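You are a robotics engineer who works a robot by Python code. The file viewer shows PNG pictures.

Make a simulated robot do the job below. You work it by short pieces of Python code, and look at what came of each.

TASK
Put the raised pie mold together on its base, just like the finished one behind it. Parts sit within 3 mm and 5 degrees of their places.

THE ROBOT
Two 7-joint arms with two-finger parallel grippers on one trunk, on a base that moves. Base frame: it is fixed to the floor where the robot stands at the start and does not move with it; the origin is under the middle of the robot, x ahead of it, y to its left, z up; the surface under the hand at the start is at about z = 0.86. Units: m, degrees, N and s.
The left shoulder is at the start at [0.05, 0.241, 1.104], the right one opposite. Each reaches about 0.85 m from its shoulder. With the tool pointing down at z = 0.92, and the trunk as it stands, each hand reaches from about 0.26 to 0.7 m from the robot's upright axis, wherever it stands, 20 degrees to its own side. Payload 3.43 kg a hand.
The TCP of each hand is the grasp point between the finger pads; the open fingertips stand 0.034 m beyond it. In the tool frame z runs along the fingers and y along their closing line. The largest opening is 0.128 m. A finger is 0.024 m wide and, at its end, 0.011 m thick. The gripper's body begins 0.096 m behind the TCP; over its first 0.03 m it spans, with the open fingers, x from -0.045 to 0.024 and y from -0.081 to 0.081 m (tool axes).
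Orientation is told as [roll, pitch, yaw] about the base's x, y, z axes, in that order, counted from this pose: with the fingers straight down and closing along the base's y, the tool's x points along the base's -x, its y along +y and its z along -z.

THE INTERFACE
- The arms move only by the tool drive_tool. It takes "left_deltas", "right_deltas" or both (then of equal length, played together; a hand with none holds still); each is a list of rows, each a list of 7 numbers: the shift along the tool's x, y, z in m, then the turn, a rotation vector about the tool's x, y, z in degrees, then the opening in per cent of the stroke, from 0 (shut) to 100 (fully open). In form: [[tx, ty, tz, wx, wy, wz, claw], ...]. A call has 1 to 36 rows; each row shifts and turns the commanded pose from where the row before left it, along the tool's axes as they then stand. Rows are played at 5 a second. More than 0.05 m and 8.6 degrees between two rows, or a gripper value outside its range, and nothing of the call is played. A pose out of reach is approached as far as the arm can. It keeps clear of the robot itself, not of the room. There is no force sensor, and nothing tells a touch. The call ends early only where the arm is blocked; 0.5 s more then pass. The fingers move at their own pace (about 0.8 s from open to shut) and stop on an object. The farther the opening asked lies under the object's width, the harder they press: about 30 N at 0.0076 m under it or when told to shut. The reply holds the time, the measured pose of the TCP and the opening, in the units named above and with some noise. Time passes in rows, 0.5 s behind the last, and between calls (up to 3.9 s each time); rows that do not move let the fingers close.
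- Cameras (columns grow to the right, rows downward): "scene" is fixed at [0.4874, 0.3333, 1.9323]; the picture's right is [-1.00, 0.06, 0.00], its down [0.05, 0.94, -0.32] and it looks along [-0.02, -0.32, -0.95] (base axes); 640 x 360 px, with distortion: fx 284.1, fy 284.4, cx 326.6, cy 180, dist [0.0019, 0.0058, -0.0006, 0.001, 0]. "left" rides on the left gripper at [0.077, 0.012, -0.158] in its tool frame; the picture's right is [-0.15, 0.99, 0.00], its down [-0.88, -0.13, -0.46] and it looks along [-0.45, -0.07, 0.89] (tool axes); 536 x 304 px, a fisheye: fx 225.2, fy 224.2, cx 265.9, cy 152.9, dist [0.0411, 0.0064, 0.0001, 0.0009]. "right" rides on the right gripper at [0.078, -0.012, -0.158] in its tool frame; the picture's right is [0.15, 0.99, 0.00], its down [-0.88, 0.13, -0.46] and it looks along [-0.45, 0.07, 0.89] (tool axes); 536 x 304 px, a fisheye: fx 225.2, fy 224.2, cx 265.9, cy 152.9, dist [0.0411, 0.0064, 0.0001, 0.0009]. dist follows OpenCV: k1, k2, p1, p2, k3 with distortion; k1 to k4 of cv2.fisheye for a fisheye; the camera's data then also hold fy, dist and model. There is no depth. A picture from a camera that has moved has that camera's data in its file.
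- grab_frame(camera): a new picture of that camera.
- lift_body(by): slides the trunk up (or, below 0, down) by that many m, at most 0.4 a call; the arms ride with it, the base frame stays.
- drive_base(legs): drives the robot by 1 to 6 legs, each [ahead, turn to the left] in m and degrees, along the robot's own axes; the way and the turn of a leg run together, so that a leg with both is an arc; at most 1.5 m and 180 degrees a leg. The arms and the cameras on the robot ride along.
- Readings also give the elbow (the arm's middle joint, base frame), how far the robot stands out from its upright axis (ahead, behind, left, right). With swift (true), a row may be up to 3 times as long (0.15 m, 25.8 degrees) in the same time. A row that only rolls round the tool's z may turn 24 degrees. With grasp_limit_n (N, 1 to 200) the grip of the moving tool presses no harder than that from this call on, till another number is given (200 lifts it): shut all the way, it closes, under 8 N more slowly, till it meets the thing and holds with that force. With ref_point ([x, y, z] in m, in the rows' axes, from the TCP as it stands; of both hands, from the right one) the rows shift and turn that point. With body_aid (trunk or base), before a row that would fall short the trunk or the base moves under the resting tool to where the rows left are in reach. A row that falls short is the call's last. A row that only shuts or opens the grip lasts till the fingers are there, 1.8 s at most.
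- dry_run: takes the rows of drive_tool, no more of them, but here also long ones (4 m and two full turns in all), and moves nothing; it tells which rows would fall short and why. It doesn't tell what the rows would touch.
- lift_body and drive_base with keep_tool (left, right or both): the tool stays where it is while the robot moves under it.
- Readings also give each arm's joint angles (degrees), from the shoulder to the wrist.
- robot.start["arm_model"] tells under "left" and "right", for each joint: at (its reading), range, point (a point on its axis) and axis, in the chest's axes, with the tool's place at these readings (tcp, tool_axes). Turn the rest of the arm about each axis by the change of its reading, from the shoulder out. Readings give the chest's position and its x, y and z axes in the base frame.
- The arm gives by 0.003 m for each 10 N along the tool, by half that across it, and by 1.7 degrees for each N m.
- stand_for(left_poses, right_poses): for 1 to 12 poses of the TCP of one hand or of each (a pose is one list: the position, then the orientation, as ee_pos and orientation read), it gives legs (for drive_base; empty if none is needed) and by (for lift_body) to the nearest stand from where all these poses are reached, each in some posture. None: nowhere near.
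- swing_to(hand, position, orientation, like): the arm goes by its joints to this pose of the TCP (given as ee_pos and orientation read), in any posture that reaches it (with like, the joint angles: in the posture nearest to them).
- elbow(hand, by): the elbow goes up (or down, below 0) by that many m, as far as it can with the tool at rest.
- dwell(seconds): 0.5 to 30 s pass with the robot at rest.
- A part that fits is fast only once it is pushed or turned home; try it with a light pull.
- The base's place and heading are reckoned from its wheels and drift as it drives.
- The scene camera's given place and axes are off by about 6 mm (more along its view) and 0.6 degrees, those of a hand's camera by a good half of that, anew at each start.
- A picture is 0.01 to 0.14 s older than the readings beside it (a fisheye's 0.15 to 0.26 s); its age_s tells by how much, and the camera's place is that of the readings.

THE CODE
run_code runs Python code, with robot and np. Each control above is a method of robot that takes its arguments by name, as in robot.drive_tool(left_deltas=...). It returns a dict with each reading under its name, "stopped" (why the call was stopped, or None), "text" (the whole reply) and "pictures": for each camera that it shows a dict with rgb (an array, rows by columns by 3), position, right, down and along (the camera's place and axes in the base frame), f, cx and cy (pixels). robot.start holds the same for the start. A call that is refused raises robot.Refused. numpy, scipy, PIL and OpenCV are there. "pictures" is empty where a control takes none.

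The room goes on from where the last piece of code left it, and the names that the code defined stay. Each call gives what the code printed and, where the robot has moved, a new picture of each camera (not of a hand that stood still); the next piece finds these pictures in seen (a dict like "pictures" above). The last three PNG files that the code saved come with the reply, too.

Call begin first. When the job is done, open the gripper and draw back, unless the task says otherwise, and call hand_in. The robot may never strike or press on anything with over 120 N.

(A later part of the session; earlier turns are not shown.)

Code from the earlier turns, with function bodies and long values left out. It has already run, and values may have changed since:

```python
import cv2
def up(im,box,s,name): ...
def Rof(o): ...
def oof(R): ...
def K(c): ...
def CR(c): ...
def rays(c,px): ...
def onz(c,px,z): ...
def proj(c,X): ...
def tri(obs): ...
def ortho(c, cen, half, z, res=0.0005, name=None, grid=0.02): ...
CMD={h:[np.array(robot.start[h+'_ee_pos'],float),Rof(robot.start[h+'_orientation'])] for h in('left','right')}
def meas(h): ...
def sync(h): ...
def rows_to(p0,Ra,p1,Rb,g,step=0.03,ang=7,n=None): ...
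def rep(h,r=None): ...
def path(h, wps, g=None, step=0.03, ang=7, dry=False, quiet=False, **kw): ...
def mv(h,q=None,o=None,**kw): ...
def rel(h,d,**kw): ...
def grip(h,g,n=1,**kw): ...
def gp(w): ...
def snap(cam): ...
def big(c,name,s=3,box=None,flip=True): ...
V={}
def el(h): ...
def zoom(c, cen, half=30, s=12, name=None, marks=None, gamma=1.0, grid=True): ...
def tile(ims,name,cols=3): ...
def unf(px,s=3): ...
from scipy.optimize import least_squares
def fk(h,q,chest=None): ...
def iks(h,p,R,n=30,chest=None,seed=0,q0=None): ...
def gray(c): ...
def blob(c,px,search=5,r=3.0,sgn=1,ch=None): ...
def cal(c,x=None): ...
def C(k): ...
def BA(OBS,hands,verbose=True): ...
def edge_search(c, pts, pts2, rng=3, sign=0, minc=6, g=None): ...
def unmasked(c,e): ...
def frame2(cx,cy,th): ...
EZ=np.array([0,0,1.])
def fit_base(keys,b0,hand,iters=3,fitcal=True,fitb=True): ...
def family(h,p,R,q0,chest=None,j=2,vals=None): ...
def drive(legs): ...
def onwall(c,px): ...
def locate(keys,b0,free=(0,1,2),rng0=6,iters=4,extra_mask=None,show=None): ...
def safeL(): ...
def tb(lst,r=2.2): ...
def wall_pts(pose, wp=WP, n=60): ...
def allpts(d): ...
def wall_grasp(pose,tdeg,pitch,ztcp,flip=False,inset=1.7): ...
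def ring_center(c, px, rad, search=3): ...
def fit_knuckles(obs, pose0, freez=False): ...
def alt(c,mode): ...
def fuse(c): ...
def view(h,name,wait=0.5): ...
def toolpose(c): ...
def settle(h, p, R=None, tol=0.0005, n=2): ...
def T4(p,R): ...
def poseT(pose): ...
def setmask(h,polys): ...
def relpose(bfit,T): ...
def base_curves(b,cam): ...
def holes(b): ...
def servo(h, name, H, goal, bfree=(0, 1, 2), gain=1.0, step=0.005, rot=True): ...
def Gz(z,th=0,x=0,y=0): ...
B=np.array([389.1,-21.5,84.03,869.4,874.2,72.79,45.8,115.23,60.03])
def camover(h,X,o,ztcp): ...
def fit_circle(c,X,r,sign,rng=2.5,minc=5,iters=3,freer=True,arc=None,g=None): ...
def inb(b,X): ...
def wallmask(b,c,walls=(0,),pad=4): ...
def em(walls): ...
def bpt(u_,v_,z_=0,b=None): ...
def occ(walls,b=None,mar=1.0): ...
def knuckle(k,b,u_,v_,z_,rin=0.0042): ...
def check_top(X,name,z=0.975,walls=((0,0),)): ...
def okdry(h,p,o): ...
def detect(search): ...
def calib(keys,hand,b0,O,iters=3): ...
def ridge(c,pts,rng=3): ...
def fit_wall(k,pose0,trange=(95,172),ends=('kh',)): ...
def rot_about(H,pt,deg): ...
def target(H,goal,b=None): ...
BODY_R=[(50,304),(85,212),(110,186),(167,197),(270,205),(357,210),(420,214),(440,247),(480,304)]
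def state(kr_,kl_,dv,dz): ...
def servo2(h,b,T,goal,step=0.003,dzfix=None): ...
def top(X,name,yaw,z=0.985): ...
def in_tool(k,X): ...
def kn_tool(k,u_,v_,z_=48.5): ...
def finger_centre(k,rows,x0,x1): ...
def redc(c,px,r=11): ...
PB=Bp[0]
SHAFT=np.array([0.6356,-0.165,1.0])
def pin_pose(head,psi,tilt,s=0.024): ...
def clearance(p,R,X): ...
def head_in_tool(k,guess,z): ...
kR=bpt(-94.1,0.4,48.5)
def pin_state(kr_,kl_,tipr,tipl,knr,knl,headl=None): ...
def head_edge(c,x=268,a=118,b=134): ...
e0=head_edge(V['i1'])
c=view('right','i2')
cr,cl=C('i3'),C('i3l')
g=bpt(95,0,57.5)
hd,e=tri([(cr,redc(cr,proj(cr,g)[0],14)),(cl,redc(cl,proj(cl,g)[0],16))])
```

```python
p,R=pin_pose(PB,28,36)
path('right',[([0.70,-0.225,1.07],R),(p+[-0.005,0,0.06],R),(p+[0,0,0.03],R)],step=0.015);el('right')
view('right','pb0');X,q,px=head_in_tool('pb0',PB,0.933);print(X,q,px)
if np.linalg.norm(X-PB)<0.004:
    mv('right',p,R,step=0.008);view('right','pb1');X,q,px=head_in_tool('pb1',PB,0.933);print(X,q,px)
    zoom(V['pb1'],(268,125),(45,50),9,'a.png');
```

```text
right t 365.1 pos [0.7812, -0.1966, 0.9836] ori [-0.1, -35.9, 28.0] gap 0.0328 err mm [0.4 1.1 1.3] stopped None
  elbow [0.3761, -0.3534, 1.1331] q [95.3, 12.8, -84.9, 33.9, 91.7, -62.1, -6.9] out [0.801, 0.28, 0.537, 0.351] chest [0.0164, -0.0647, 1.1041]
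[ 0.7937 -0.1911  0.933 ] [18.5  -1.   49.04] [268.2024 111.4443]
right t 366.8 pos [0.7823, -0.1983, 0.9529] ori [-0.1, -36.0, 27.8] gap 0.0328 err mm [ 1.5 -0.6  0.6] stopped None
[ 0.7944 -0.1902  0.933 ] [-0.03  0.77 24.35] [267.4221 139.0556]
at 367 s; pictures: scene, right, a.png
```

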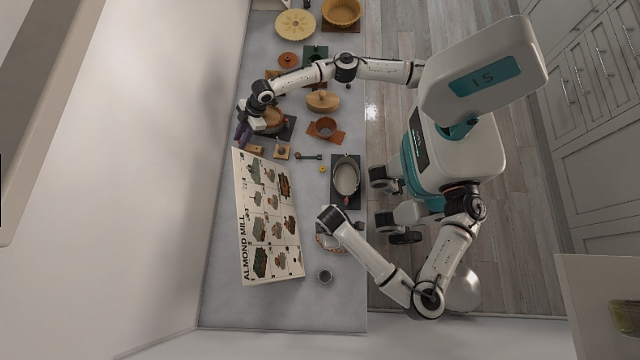

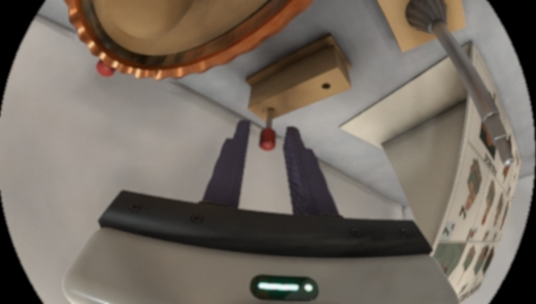

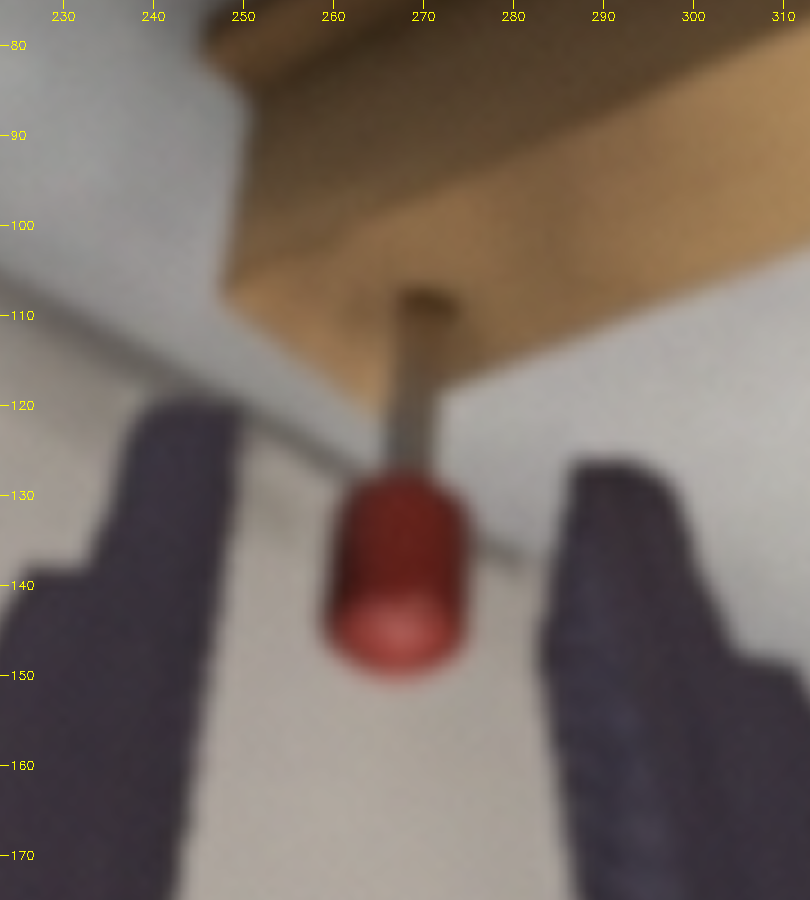

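```python
grip('right',gp(0.019));grip('right',0,2)
rel('right',[0,0,0.012],step=0.004,quiet=True);rel('right',[0,0,0.042],step=0.008);view('right','pb2')
zoom(V['pb2'],(268,115),(35,50),8,'b.png')
path('right',[([0.75,-0.21,1.05],None),([0.66,-0.25,1.10],None),([0.52,-0.22,1.09],[0,-36,70]),([0.42,-0.16,1.07],[0,-36,84])],step=0.02);el('right')
Rp=Rof([0,-36,84]);HEAD=np.array([0.0,0.00055,0.024]);TIP=HEAD+Rp.T@np.array([0,0,-0.0645])
q=kR+[0,0,0.022]-Rp@TIP;print(q)
if okdry('right',q,Rp): mv('right',q+[0,0,0.02],Rp,step=0.02,quiet=True);mv('right',q,step=0.01);el('right')
path('left',[([0.47,0.19,1.02],None),([0.47,0.01,1.0],None)]);el('left')
view('right','j0');view('left','j0l')
tile([zoom(V['j0'],(268,100),(45,60),8,gamma=0.8),zoom(V['j0l'],proj(C('j0l'),kR+[0,0,0.03])[0],(60,60),8,gamma=0.8)],'a.png',2)
```

```text
right t 367.8 pos [0.7821, -0.1979, 0.9525] ori [-0.2, -35.8, 28.0] gap 0.0187 err mm [ 1.3 -0.2  0.2] stopped None
right t 368.6 pos [0.7821, -0.1979, 0.9525] ori [-0.2, -35.8, 28.0] gap 0.0136 err mm [ 1.3 -0.2  0.2] stopped None
right t 371.2 pos [0.7798, -0.1965, 1.0075] ori [-0.2, -35.8, 28.0] gap 0.0136 err mm [-1.   1.2  1.2] stopped None
right t 376.7 pos [0.4216, -0.1587, 1.0714] ori [-0.1, -35.8, 84.2] gap 0.0136 err mm [1.6 1.3 1.4] stopped None
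  elbow [0.2659, -0.5424, 1.1537] q [103.9, 52.9, -75.7, 112.1, 120.2, -76.0, -19.5] out [0.501, 0.28, 0.537, 0.543] chest [0.0172, -0.0651, 1.0998]
[ 0.3779 -0.13    1.0234]
right t 378.4 pos [0.3783, -0.1304, 1.0242] ori [-0.1, -35.9, 84.3] gap 0.0136 err mm [ 0.4 -0.4  0.8] stopped None
  elbow [0.2665, -0.5433, 1.1451] q [101.5, 53.8, -79.1, 124.7, 113.8, -67.1, -10.8] out [0.501, 0.28, 0.537, 0.542] chest [0.017, -0.0662, 1.1]
left t 380.9 pos [0.4698, 0.0093, 0.9997] ori [0.2, -0.2, -0.2] gap 0.0001 err mm [-0.2 -0.7 -0.3] stopped None
  elbow [0.3337, 0.2735, 1.22] q [114.5, 21.9, -98.3, 90.8, -67.5, 91.1, -113.4] out [0.497, 0.28, 0.401, 0.542] chest [0.018, -0.0658, 1.1022]
at 382 s; pictures: scene, right, left, b.png, a.png
```

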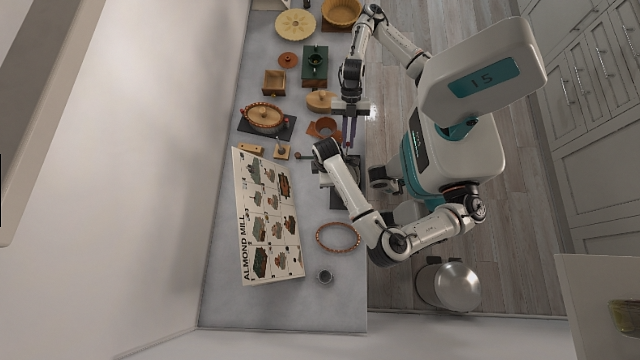

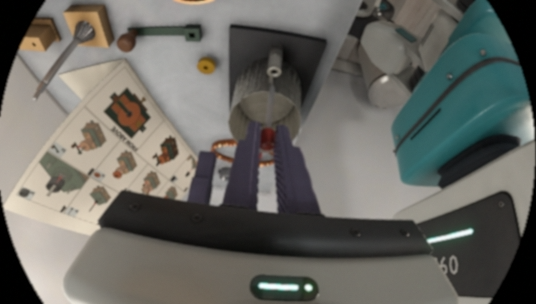

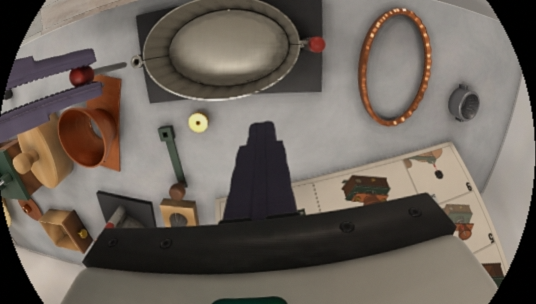

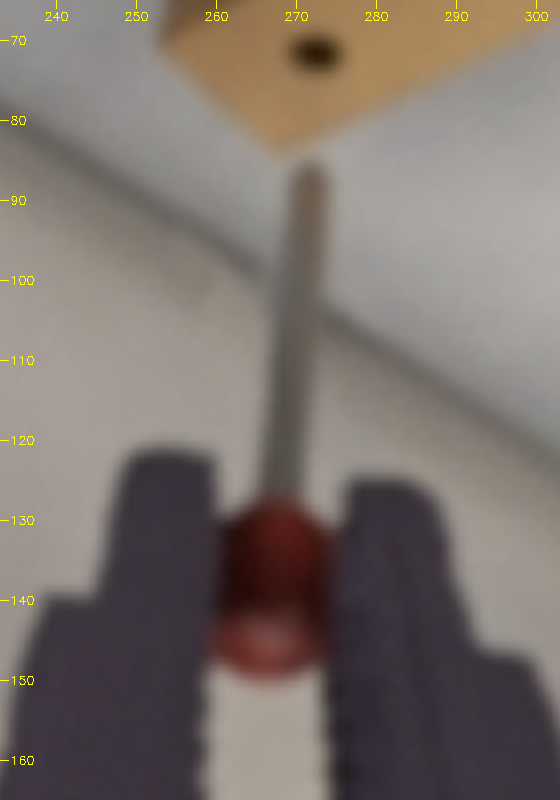

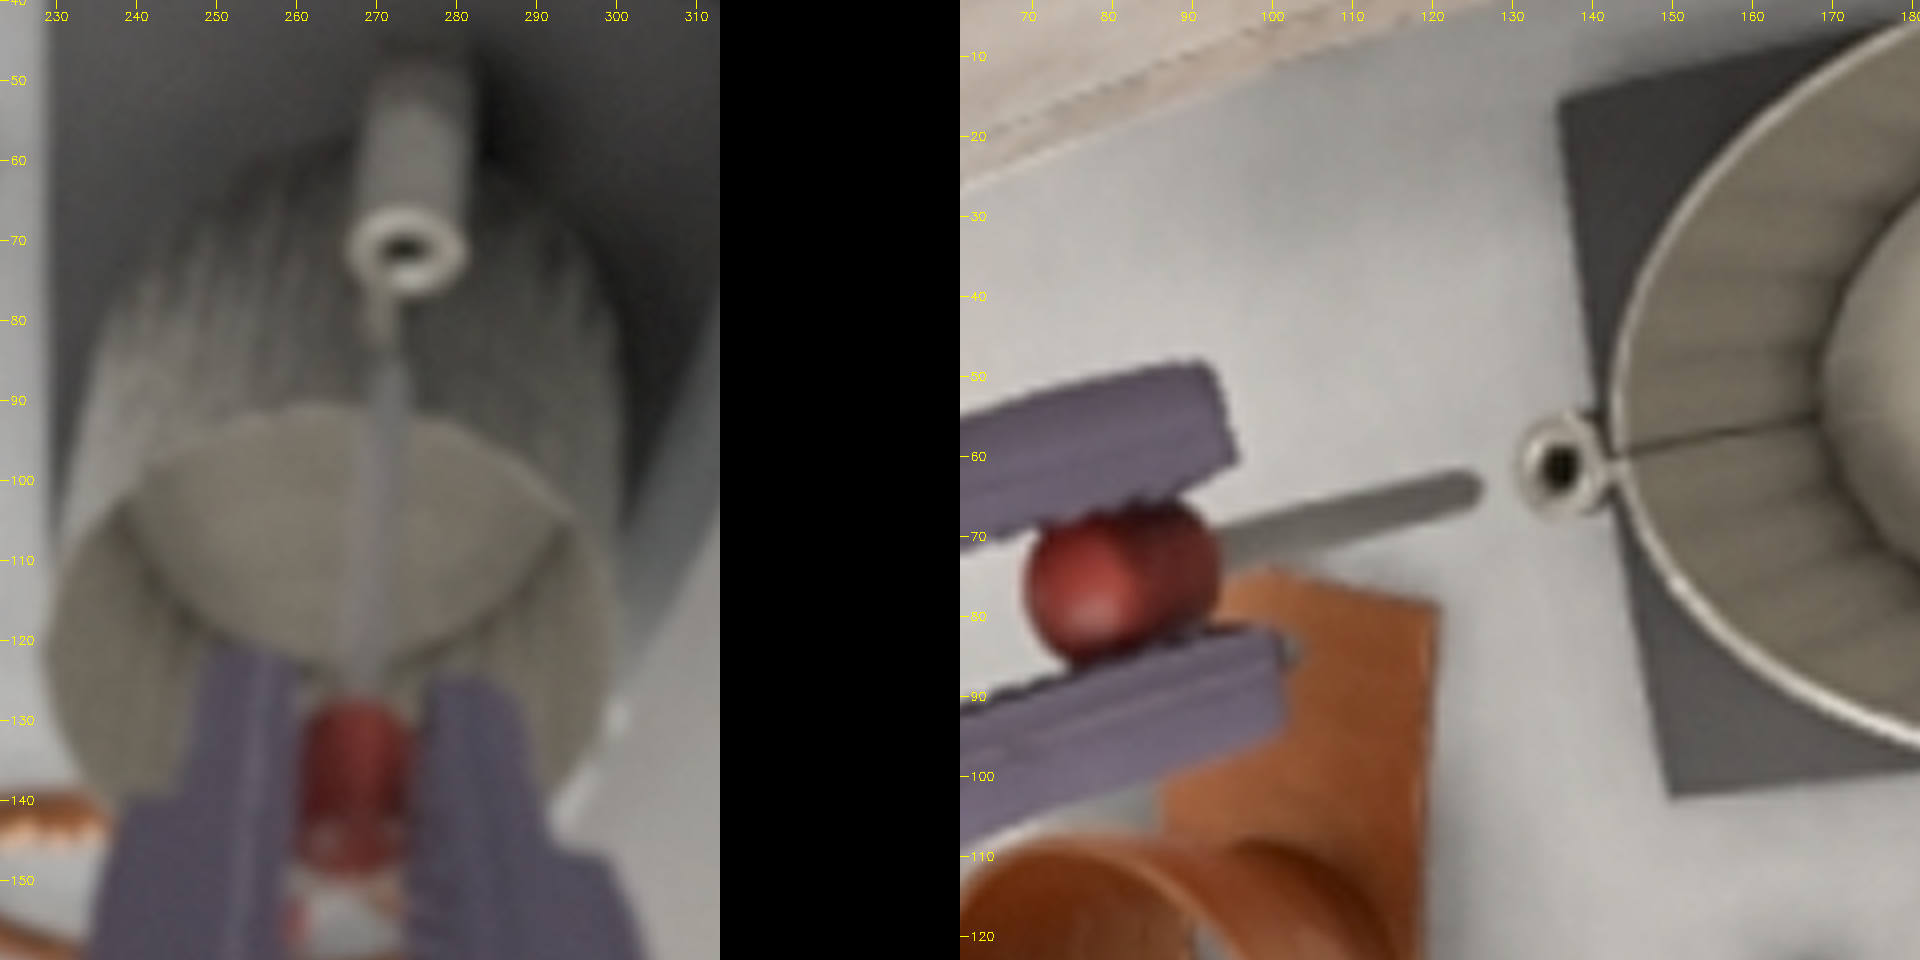

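```python
kn,tp=pin_state('j0','j0l',(271.8,86.3),(124.5,64.1),(273.7,71.2),(136,61.4),(81,75))
d=kn-tp;d[2]+=0.004;print(d)
rel('right',d,step=0.007);view('right','j1');view('left','j1l')
tile([zoom(V['j1'],(271,88),(22,22),18,gamma=0.8),zoom(V['j1l'],(130,63),(22,22),18,gamma=0.8)],'a.png',2)
```

```text
knuckle [-95.66  -0.68  47.17] [array([-0.6, -0.1]), array([-0.1, -0.6])] tip [-95.51  -0.89  71.2 ] [array([-0.7, -0.1]), array([-0.2, -0.7])] 
 tip-knuckle [ 0.15 -0.21 24.03] tip in tool [38.87 -0.6  75.44]
 head-tip [-0.64  0.08 64.47] [array([-1.1, -0.2]), array([-0.4, -1.2])] head in tool [ 1.63 -0.56 22.81]
[-0.0002 -0.0001 -0.02  ]
right t 382.8 pos [0.3783, -0.1284, 1.0037] ori [-0.1, -35.8, 84.2] gap 0.0136 err mm [0.6 1.7 0.3] stopped None
at 384 s; pictures: scene, right, a.png
```

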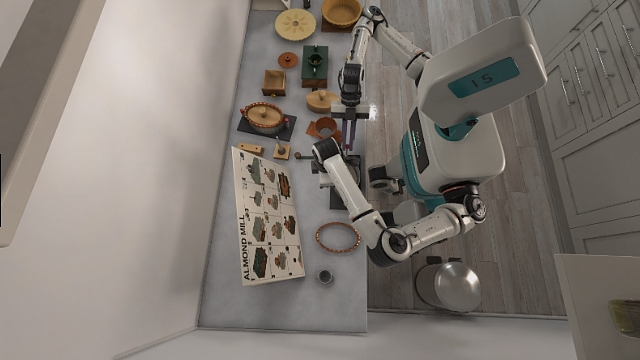

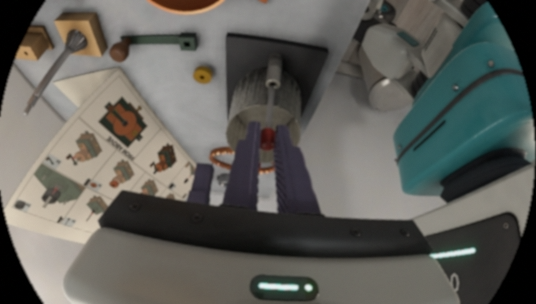

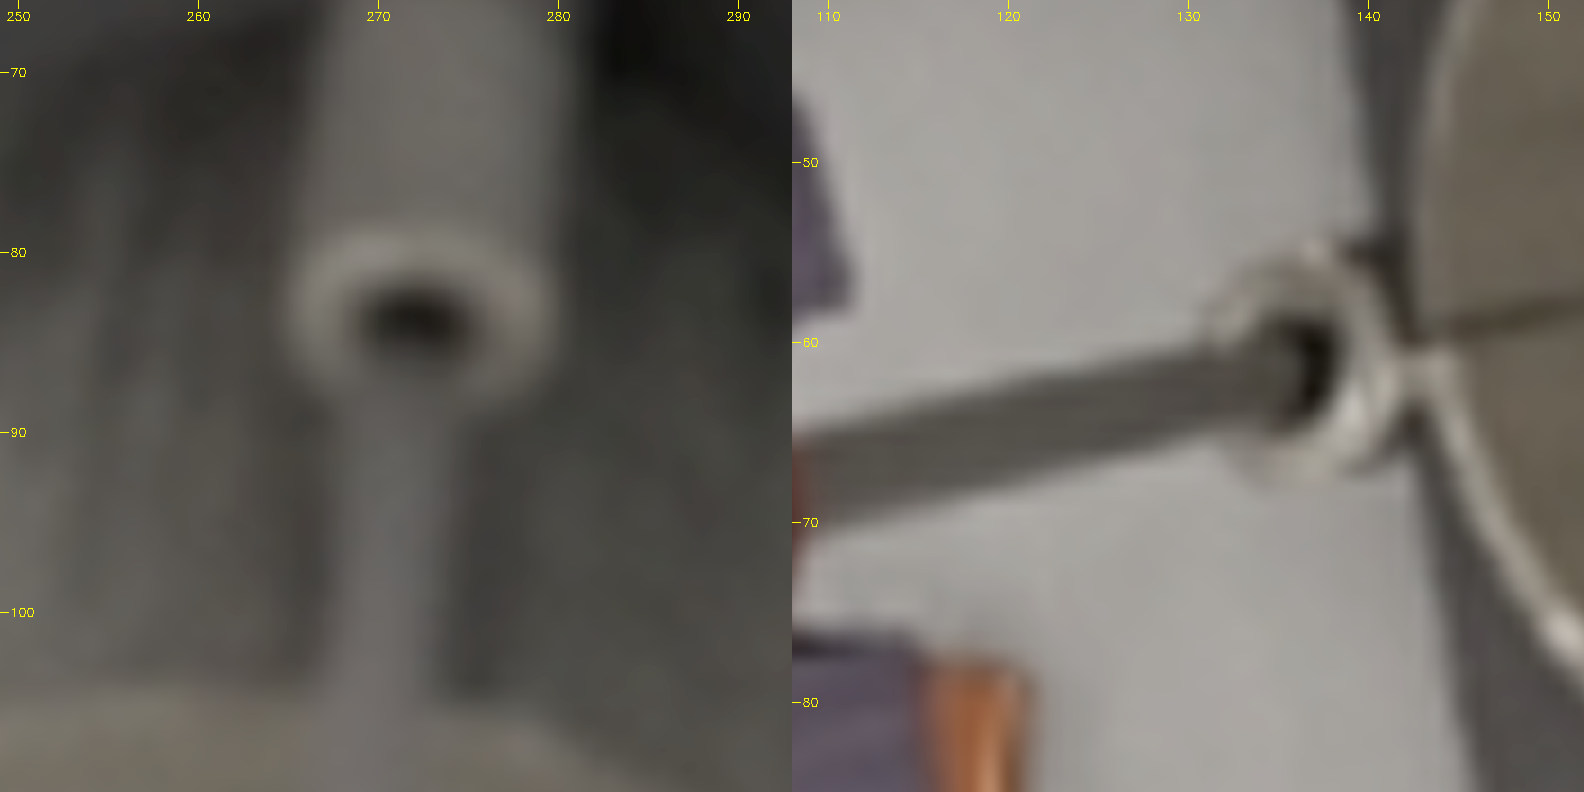

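```python
e0=head_edge(V['j1']);okk=True
for d in(0.009,0.012,0.010,0.009,0.007):
    rel('right',[0,0,-d],step=0.004);c=view('right','j2');dh=head_edge(c)-e0;print('  slip px',dh)
    if abs(dh)>1.2 or meas('right')[0][2]-CMD['right'][0][2]>0.0025: okk=False;break
if okk: grip('right',gp(0.024),2)
view('right','j3');view('left','j3l')
tile([zoom(V['j2'],(268,120),(40,40),8,gamma=0.8),zoom(V['j3'],(268,120),(40,40),8,gamma=0.8),zoom(V['j3l'],(130,66),(40,40),8,gamma=0.8)],'a.png',3)
```

```text
right t 384.8 pos [0.379, -0.1293, 0.9964] ori [-0.1, -35.8, 84.2] gap 0.0136 err mm [1.3 0.8 2. ] stopped None
  slip px 0.015030935028320869
right t 386.2 pos [0.378, -0.1292, 0.9831] ori [0.0, -35.8, 84.2] gap 0.0136 err mm [0.3 0.9 0.7] stopped None
  slip px -0.01032842799558864
right t 387.7 pos [0.3793, -0.1301, 0.973] ori [-0.1, -35.8, 84.2] gap 0.0136 err mm [1.6 0.  0.6] stopped None
  slip px -0.04013326065776823
right t 389.1 pos [0.3787, -0.1304, 0.964] ori [-0.1, -35.8, 84.2] gap 0.0136 err mm [ 1.  -0.3  0.6] stopped None
  slip px -0.030052045428618612
right t 390.4 pos [0.3793, -0.1311, 0.9564] ori [-0.1, -36.0, 84.1] gap 0.0136 err mm [ 1.6 -1.   0. ] stopped None
  slip px -0.030479456158019502
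right t 391.9 pos [0.3793, -0.1313, 0.9568] ori [-0.1, -35.9, 84.3] gap 0.0245 err mm [ 1.6 -1.2  0.4] stopped None
at 393 s; pictures: scene, right, a.png
```

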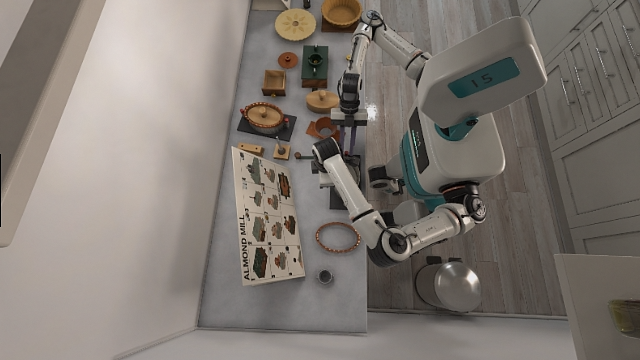

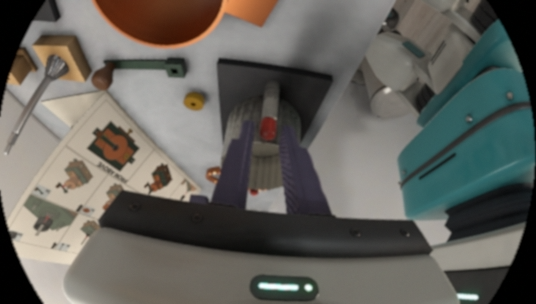

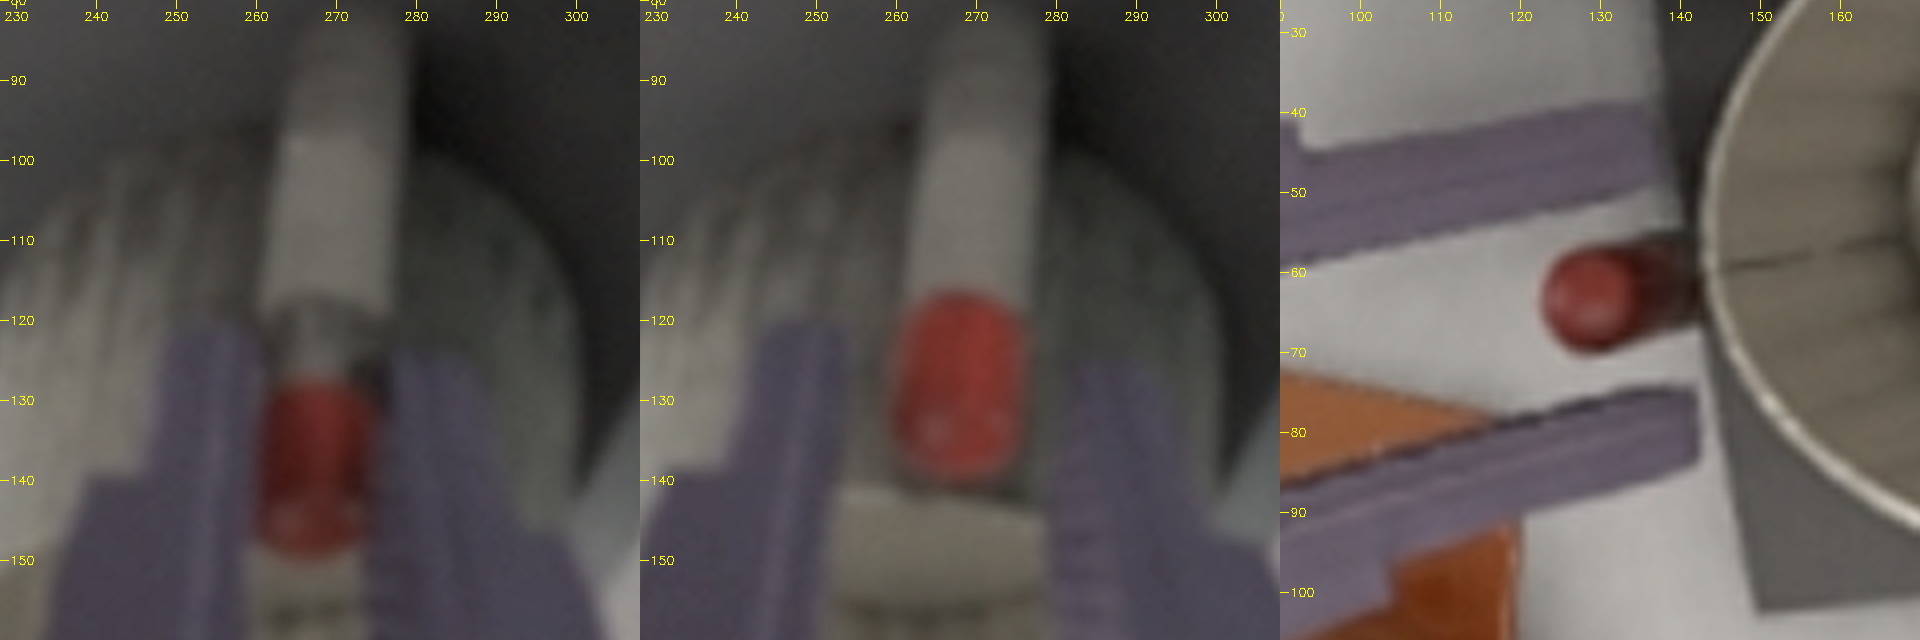

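```python
rel('right',[0,-0.004,0.03],step=0.01,quiet=True);rel('right',[0,0,0.06],quiet=True)
mv('left',[0.50,0.19,1.0],[0,0,0]);el('left');view('left','g0')
grip('right',gp(0.05))
for i,(p,o) in enumerate([([0.45,-0.30,1.05],[0,0,80]),([0.50,-0.38,1.03],[0,0,0]),([0.42,-0.38,1.02],[0,-20,0]),([0.44,-0.40,1.02],[0,-15,85]),([0.45,-0.42,1.03],[0,0,170])]):
    if not okdry('right',p,o): continue
    mv('right',p,o,quiet=True);el('right');view('right','f%d'%i)
tile([zoom(V[k],proj(C(k),[0.45,-0.38,0.92])[0],(80,70),4) for k in V if k[0]=='f'],'a.png',3)
```

```text
left t 396.8 pos [0.5002, 0.1899, 1.0006] ori [-0.1, -0.1, -0.2] gap 0.0001 err mm [ 0.2 -0.1  0.6] stopped None
  elbow [0.2722, 0.3835, 1.1964] q [115.1, 45.5, -101.4, 91.5, -72.5, 96.1, -135.6] out [0.533, 0.28, 0.516, 0.543] chest [0.018, -0.066, 1.1023]
right t 398.0 pos [0.3804, -0.1324, 1.0466] ori [-0.1, -35.8, 84.2] gap 0.0506 err mm [2.7 1.7 0.2] stopped None
  elbow [0.2697, -0.5236, 1.1915] q [114.2, 48.9, -87.9, 100.0, 110.0, -106.6, -25.2] out [0.532, 0.28, 0.516, 0.525] chest [0.018, -0.0659, 1.102]
  elbow [0.2564, -0.5407, 1.1833] q [115.0, 52.7, -96.0, 88.0, 104.9, -104.2, 36.7] out [0.532, 0.28, 0.516, 0.54] chest [0.0162, -0.0651, 1.1023]
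  elbow [0.1561, -0.6001, 1.1468] q [118.6, 75.5, -91.1, 126.0, 95.6, -94.5, 51.2] out [0.532, 0.28, 0.516, 0.599] chest [0.0164, -0.0651, 1.1023]
  elbow [0.1821, -0.5921, 1.1492] q [112.0, 71.0, -90.9, 100.0, 113.1, -99.2, -51.2] out [0.532, 0.28, 0.517, 0.588] chest [0.0174, -0.0655, 1.1059]
  elbow [0.2144, -0.5738, 1.1649] q [113.1, 63.9, -89.8, 97.9, 103.7, -109.2, -133.4] out [0.532, 0.28, 0.516, 0.572] chest [0.016, -0.0653, 1.1021]
at 412 s; pictures: scene, right, left, a.png
```

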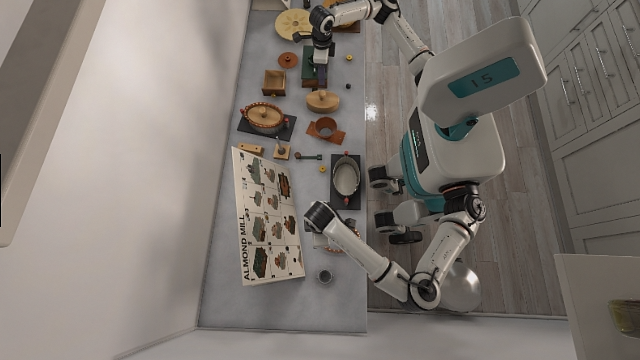

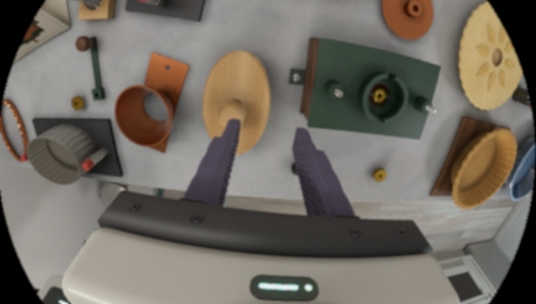

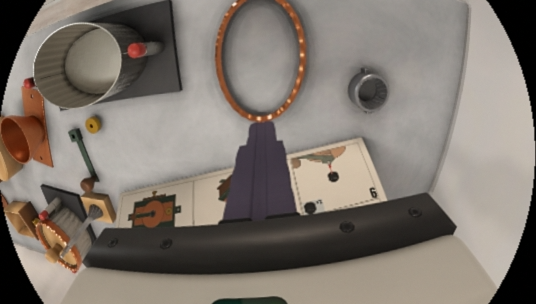

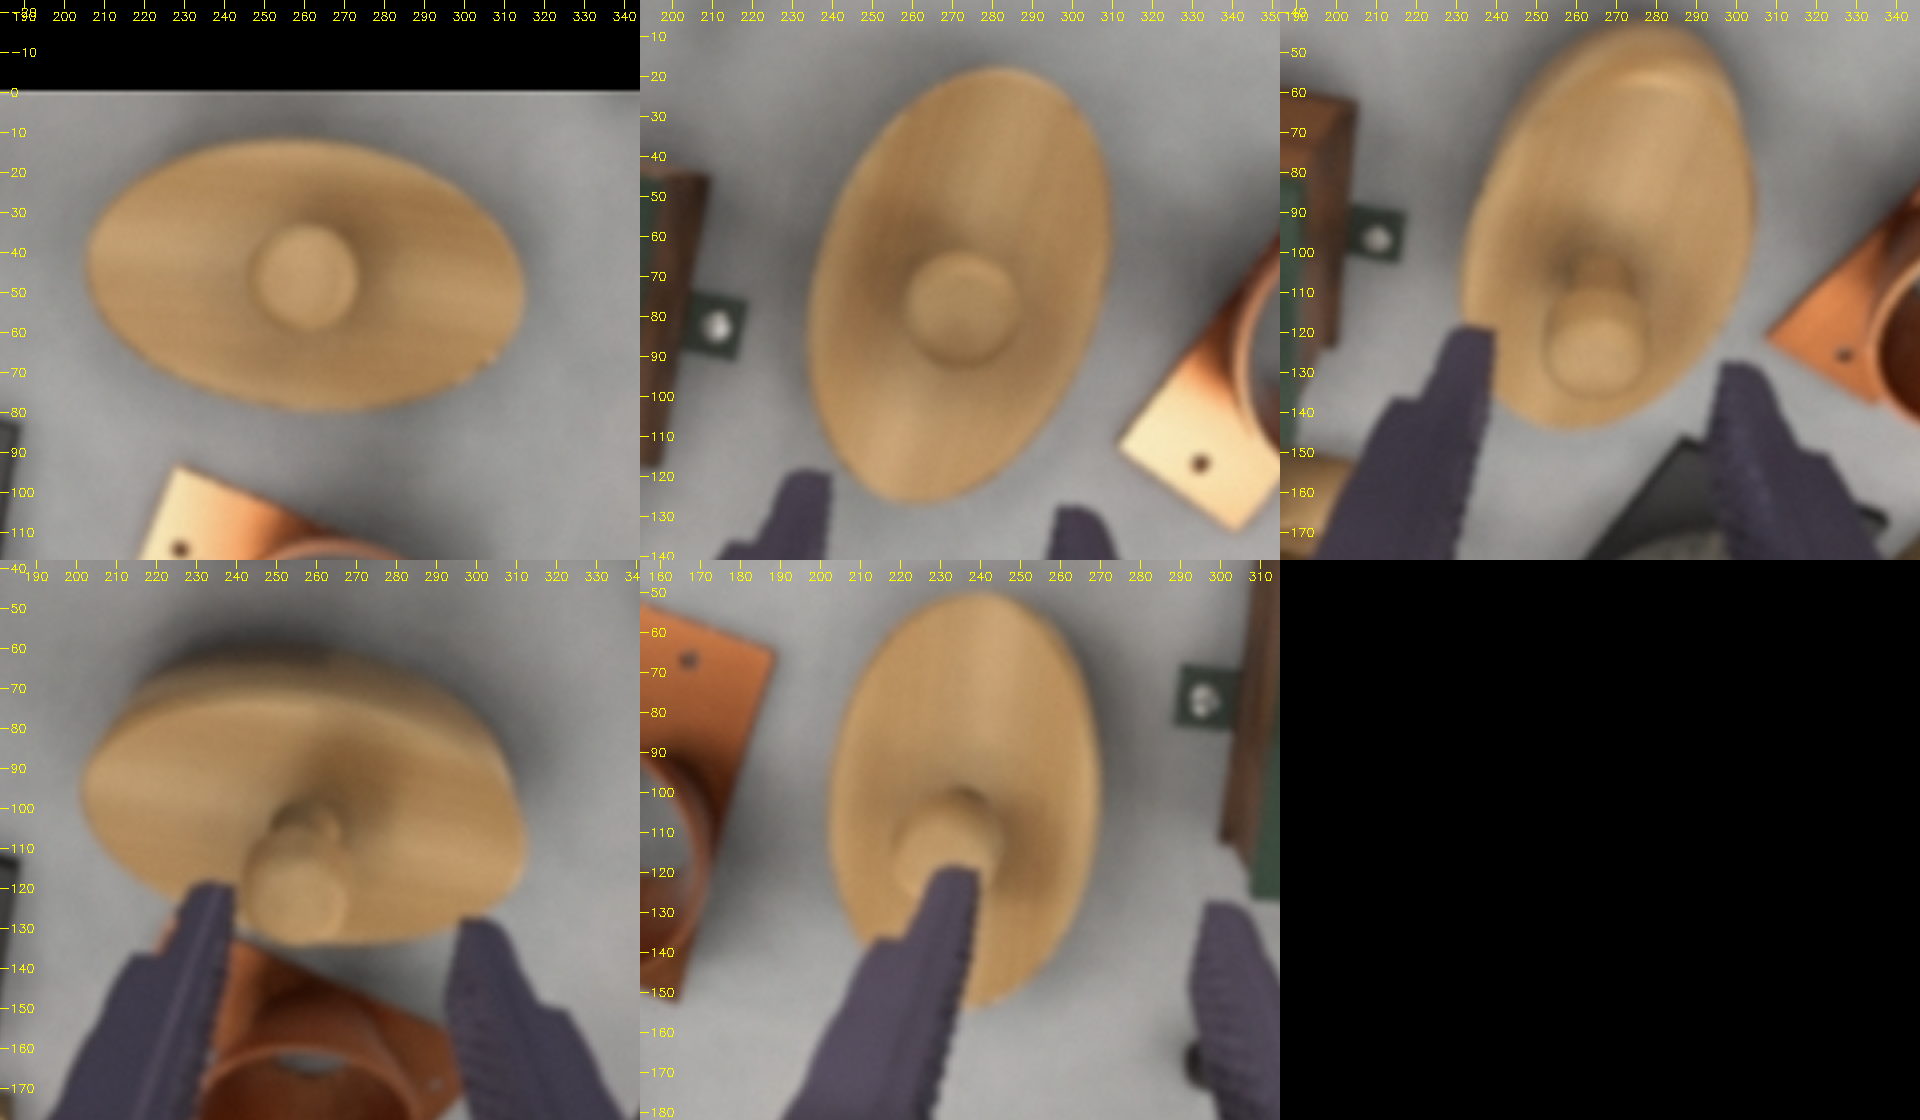

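```python
def sat(c):
    im=c['rgb'].astype(np.float32);return cv2.GaussianBlur(im[...,0]-im[...,2],(0,0),0.6)
def ell(e,n=72):
    o,u,v=frame2(e[0]/1e3,e[1]/1e3,e[2]);t=np.linspace(0,2*np.pi,n)
    X=o+np.outer(e[4]/1e3*np.cos(t),u)+np.outer(e[5]/1e3*np.sin(t),v)+EZ*e[3]/1e3
    N=np.outer(np.cos(t)/e[4],u)+np.outer(np.sin(t)/e[5],v);return X,N/np.linalg.norm(N,axis=1)[:,None]
def fit_ell(keys,e0,free,gfun,sign,facing=1,rngs=(7,4,2,2),minc=4,side=1,extra=None,verbose=True):
    e=np.array(e0,float);free=list(free)
    for rng in rngs:
        E=[];X,N=ell(e)
        for k in keys:
            c=C(k);p,n,ok=edge_search(c,proj(c,X),proj(c,X+N*.002),rng,sign,minc,g=gfun(c))
            d=X-c['position'];d/=np.linalg.norm(d,axis=1)[:,None]
            ok&=unmasked(c,p)
            if facing: ok&=(facing*(d*N).sum(1)>0.0)
            if extra is not None: ok&=extra(k,X,p)
            E.append((c,p,n,ok))
        def res(z):
            ee=e.copy();ee[free]=z;X,N=ell(ee);return np.concatenate([((proj(c,X[ok])-p[ok])*n[ok]).sum(1) for c,p,n,ok in E if ok.any()])
        s=least_squares(res,e[free],loss='cauchy',f_scale=0.5);e[free]=s.x
    if verbose: print(keys,np.round(e,2),'med',np.median(np.abs(s.fun)).round(2),'n',len(s.fun))
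    return e
setmask('right',[BODY_R,[(222,114),(245,114),(240,160),(228,210),(180,205)],[(290,122),(315,122),(355,215),(298,215)]])
kf=['f0','f1','f2','f3','f4']
FE=fit_ell(kf,[449,-378,-5,915,70,43],range(6),sat,-1)
print(tri([(C('f0'),(260.5,46.3)),(C('f1'),(272.3,78)),(C('f2'),(265,125.5)),(C('f3'),(255,124))]))
s=np.linspace(0,2*np.pi,25);U=np.c_[np.cos(s),np.sin(s),0*s];o=np.array([FE[0],FE[1],0])/1e3
kn=np.vstack([o+U*r+EZ*z for r,z in((.012,.957),(.015,.950),(.011,FE[3]/1e3))])
FB=FE.copy();FB[3]=859
tile([zoom(V[k],proj(C(k),[0.45,-0.38,0.92])[0],(70,65),6,marks=proj(C(k),np.vstack([ell(FE)[0],ell(FB)[0],kn]))) for k in('f2','f3')],'a.png',3)
```

```text
['f0', 'f1', 'f2', 'f3', 'f4'] [ 455.23 -379.85   -8.47  911.56   71.11   44.03] med 0.22 n 251
(array([ 0.4538, -0.3799,  0.9525]), [array([-0.,  1.]), array([-0.2,  0.7]), array([-0.4,  0.5]), array([ 1.3, -0.7])])
at 412 s; pictures: none, as the robot has not moved
```

View /workdir/runs/start0/a.png

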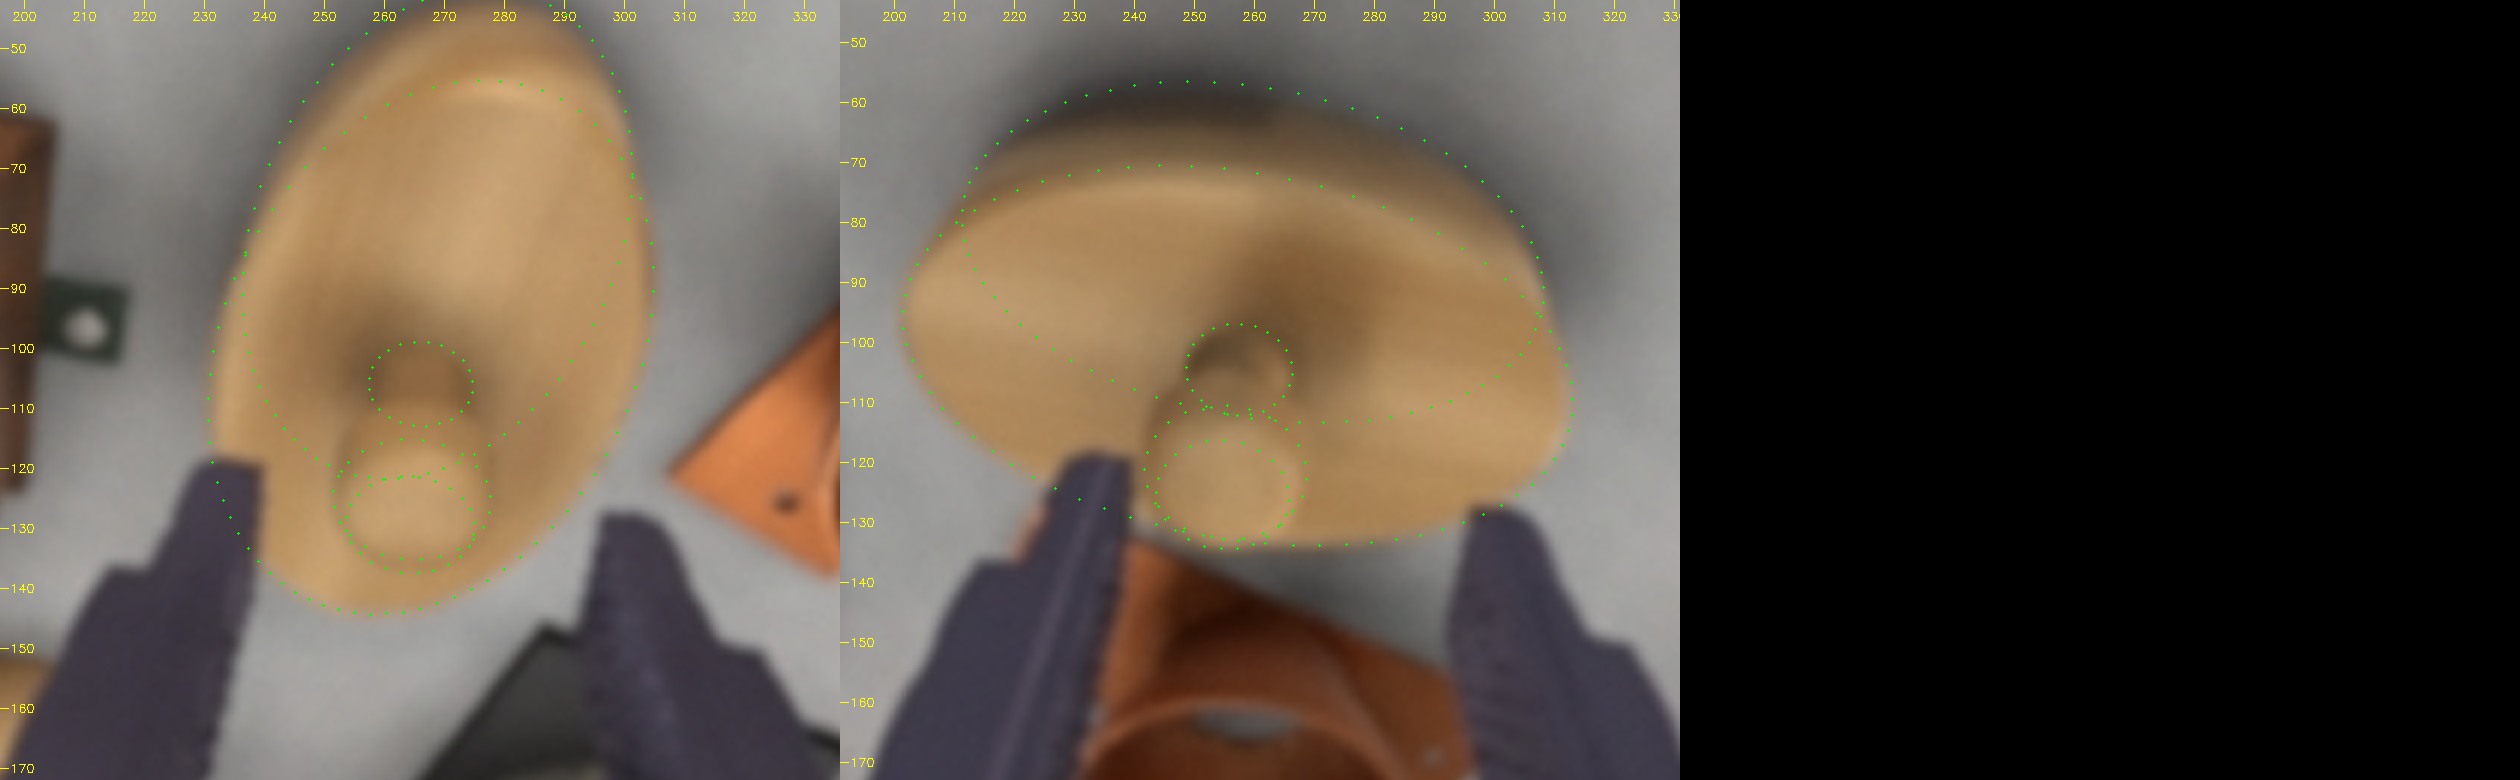

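```python
pf=np.array([FE[0]/1e3-0.0004,FE[1]/1e3,0.958]);Rf=Rof([0,0,FE[2]])
path('right',[([0.45,-0.39,1.03],[0,0,80]),(pf+[0,0,0.06],Rf)]);el('right')
mv('right',pf+[0,0,0.02],step=0.012,quiet=True);mv('right',pf,step=0.008);view('right','f5')
FE5=fit_ell(['f5'],FE,(0,1,2),sat,-1);print('centre in tool',in_tool('f5',[FE5[0]/1e3,FE5[1]/1e3,0.945]))
zoom(V['f5'],(268,120),(80,95),5,'a.png',marks=proj(C('f5'),ell(FE5)[0]));
```

```text
right t 417.8 pos [0.456, -0.3799, 1.0186] ori [0.2, 0.0, -8.4] gap 0.0506 err mm [ 1.2 -0.   0.6] stopped None
  elbow [0.226, -0.5591, 1.1847] q [120.1, 59.4, -101.1, 100.4, 107.7, -101.8, 50.3] out [0.532, 0.28, 0.516, 0.564] chest [0.016, -0.0652, 1.102]
right t 420.0 pos [0.4549, -0.3798, 0.957] ori [0.1, 0.0, -8.2] gap 0.0506 err mm [ 0.1  0.1 -1. ] stopped None
['f5'] [ 454.6  -380.45   -8.21  911.56   71.11   44.03] med 0.1 n 37
centre in tool [ 0.54 -0.62 12.07]
at 421 s; pictures: scene, right, a.png
```

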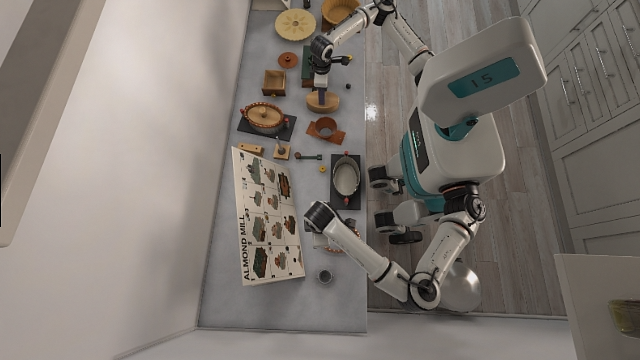

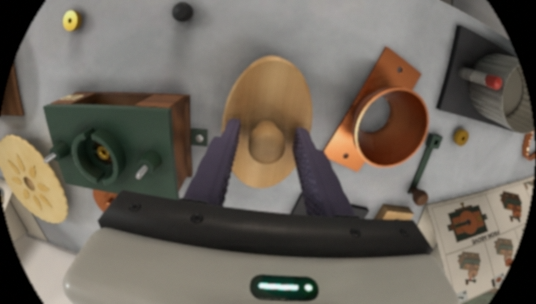

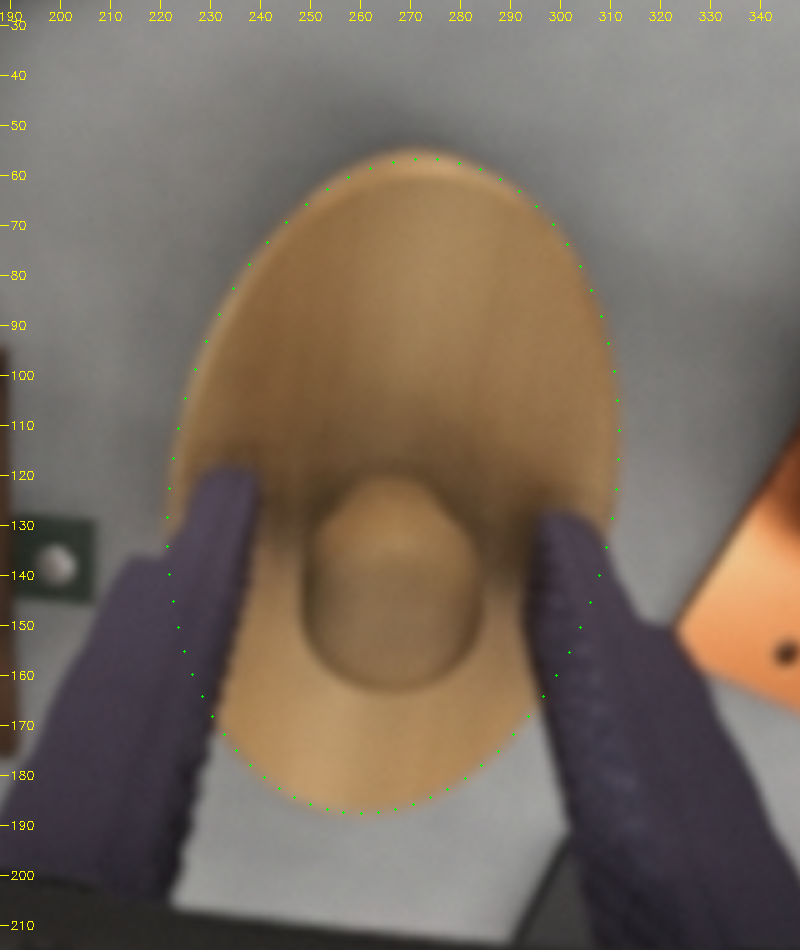

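```python
rel('right',Rf[:,1]*-0.001,quiet=True)
grip('right',gp(0.035));grip('right',0,2);view('right','f6')
setmask('right',[BODY_R,[(234,116),(255,116),(252,160),(245,210),(198,205)],[(280,120),(304,120),(340,215),(285,215)]])
FE6=fit_ell(['f6'],FE5,(0,1,2),sat,-1)
HF=np.linalg.inv(T4(*toolpose(V['f6'])))@poseT([FE6[0],FE6[1],FE6[2],858.7]);print(HF[:3,3]*1e3)
rel('right',[0,0,0.015],step=0.005,quiet=True);rel('right',[0,0,0.085],step=0.015);view('right','f7')
def held_fit(k,H,e):
    T=T4(*toolpose(V[k]))@H;e2=np.array(e,float);e2[:2]=T[:2,3]*1e3;e2[2]=np.degrees(np.arctan2(T[1,0],T[0,0]));e2[3]=T[2,3]*1e3+(e[3]-858.7);return e2
e7=held_fit('f7',HF,FE);print(e7);e7f=fit_ell(['f7'],e7,(0,1,2),sat,-1,rngs=(3,2,2))
tile([zoom(V['f6'],(268,120),(80,95),4,marks=proj(C('f6'),ell(FE6)[0])),zoom(V['f7'],(268,120),(80,95),4,marks=proj(C('f7'),ell(e7)[0]))],'a.png',2)
```

```text
right t 421.8 pos [0.4548, -0.3807, 0.956] ori [0.1, 0.0, -8.2] gap 0.0343 err mm [ 0.1  0.1 -2. ] stopped None
right t 422.8 pos [0.4549, -0.3804, 0.956] ori [0.1, 0.0, -8.2] gap 0.0309 err mm [ 0.2  0.4 -2. ] stopped None
['f6'] [ 454.6  -380.67   -8.31  911.56   71.11   44.03] med 0.1 n 38
[ 1.0004 -0.2327 97.8379]
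right t 426.0 pos [0.4557, -0.3817, 1.0589] ori [0.2, 0.0, -8.3] gap 0.0309 err mm [ 1.  -0.9  0.9] stopped None
[ 454.5133 -381.405    -8.3382 1013.9648   71.1119   44.031 ]
['f7'] [ 454.88 -381.52   -8.01 1013.96   71.11   44.03] med 0.14 n 35
at 427 s; pictures: scene, right, a.png
```

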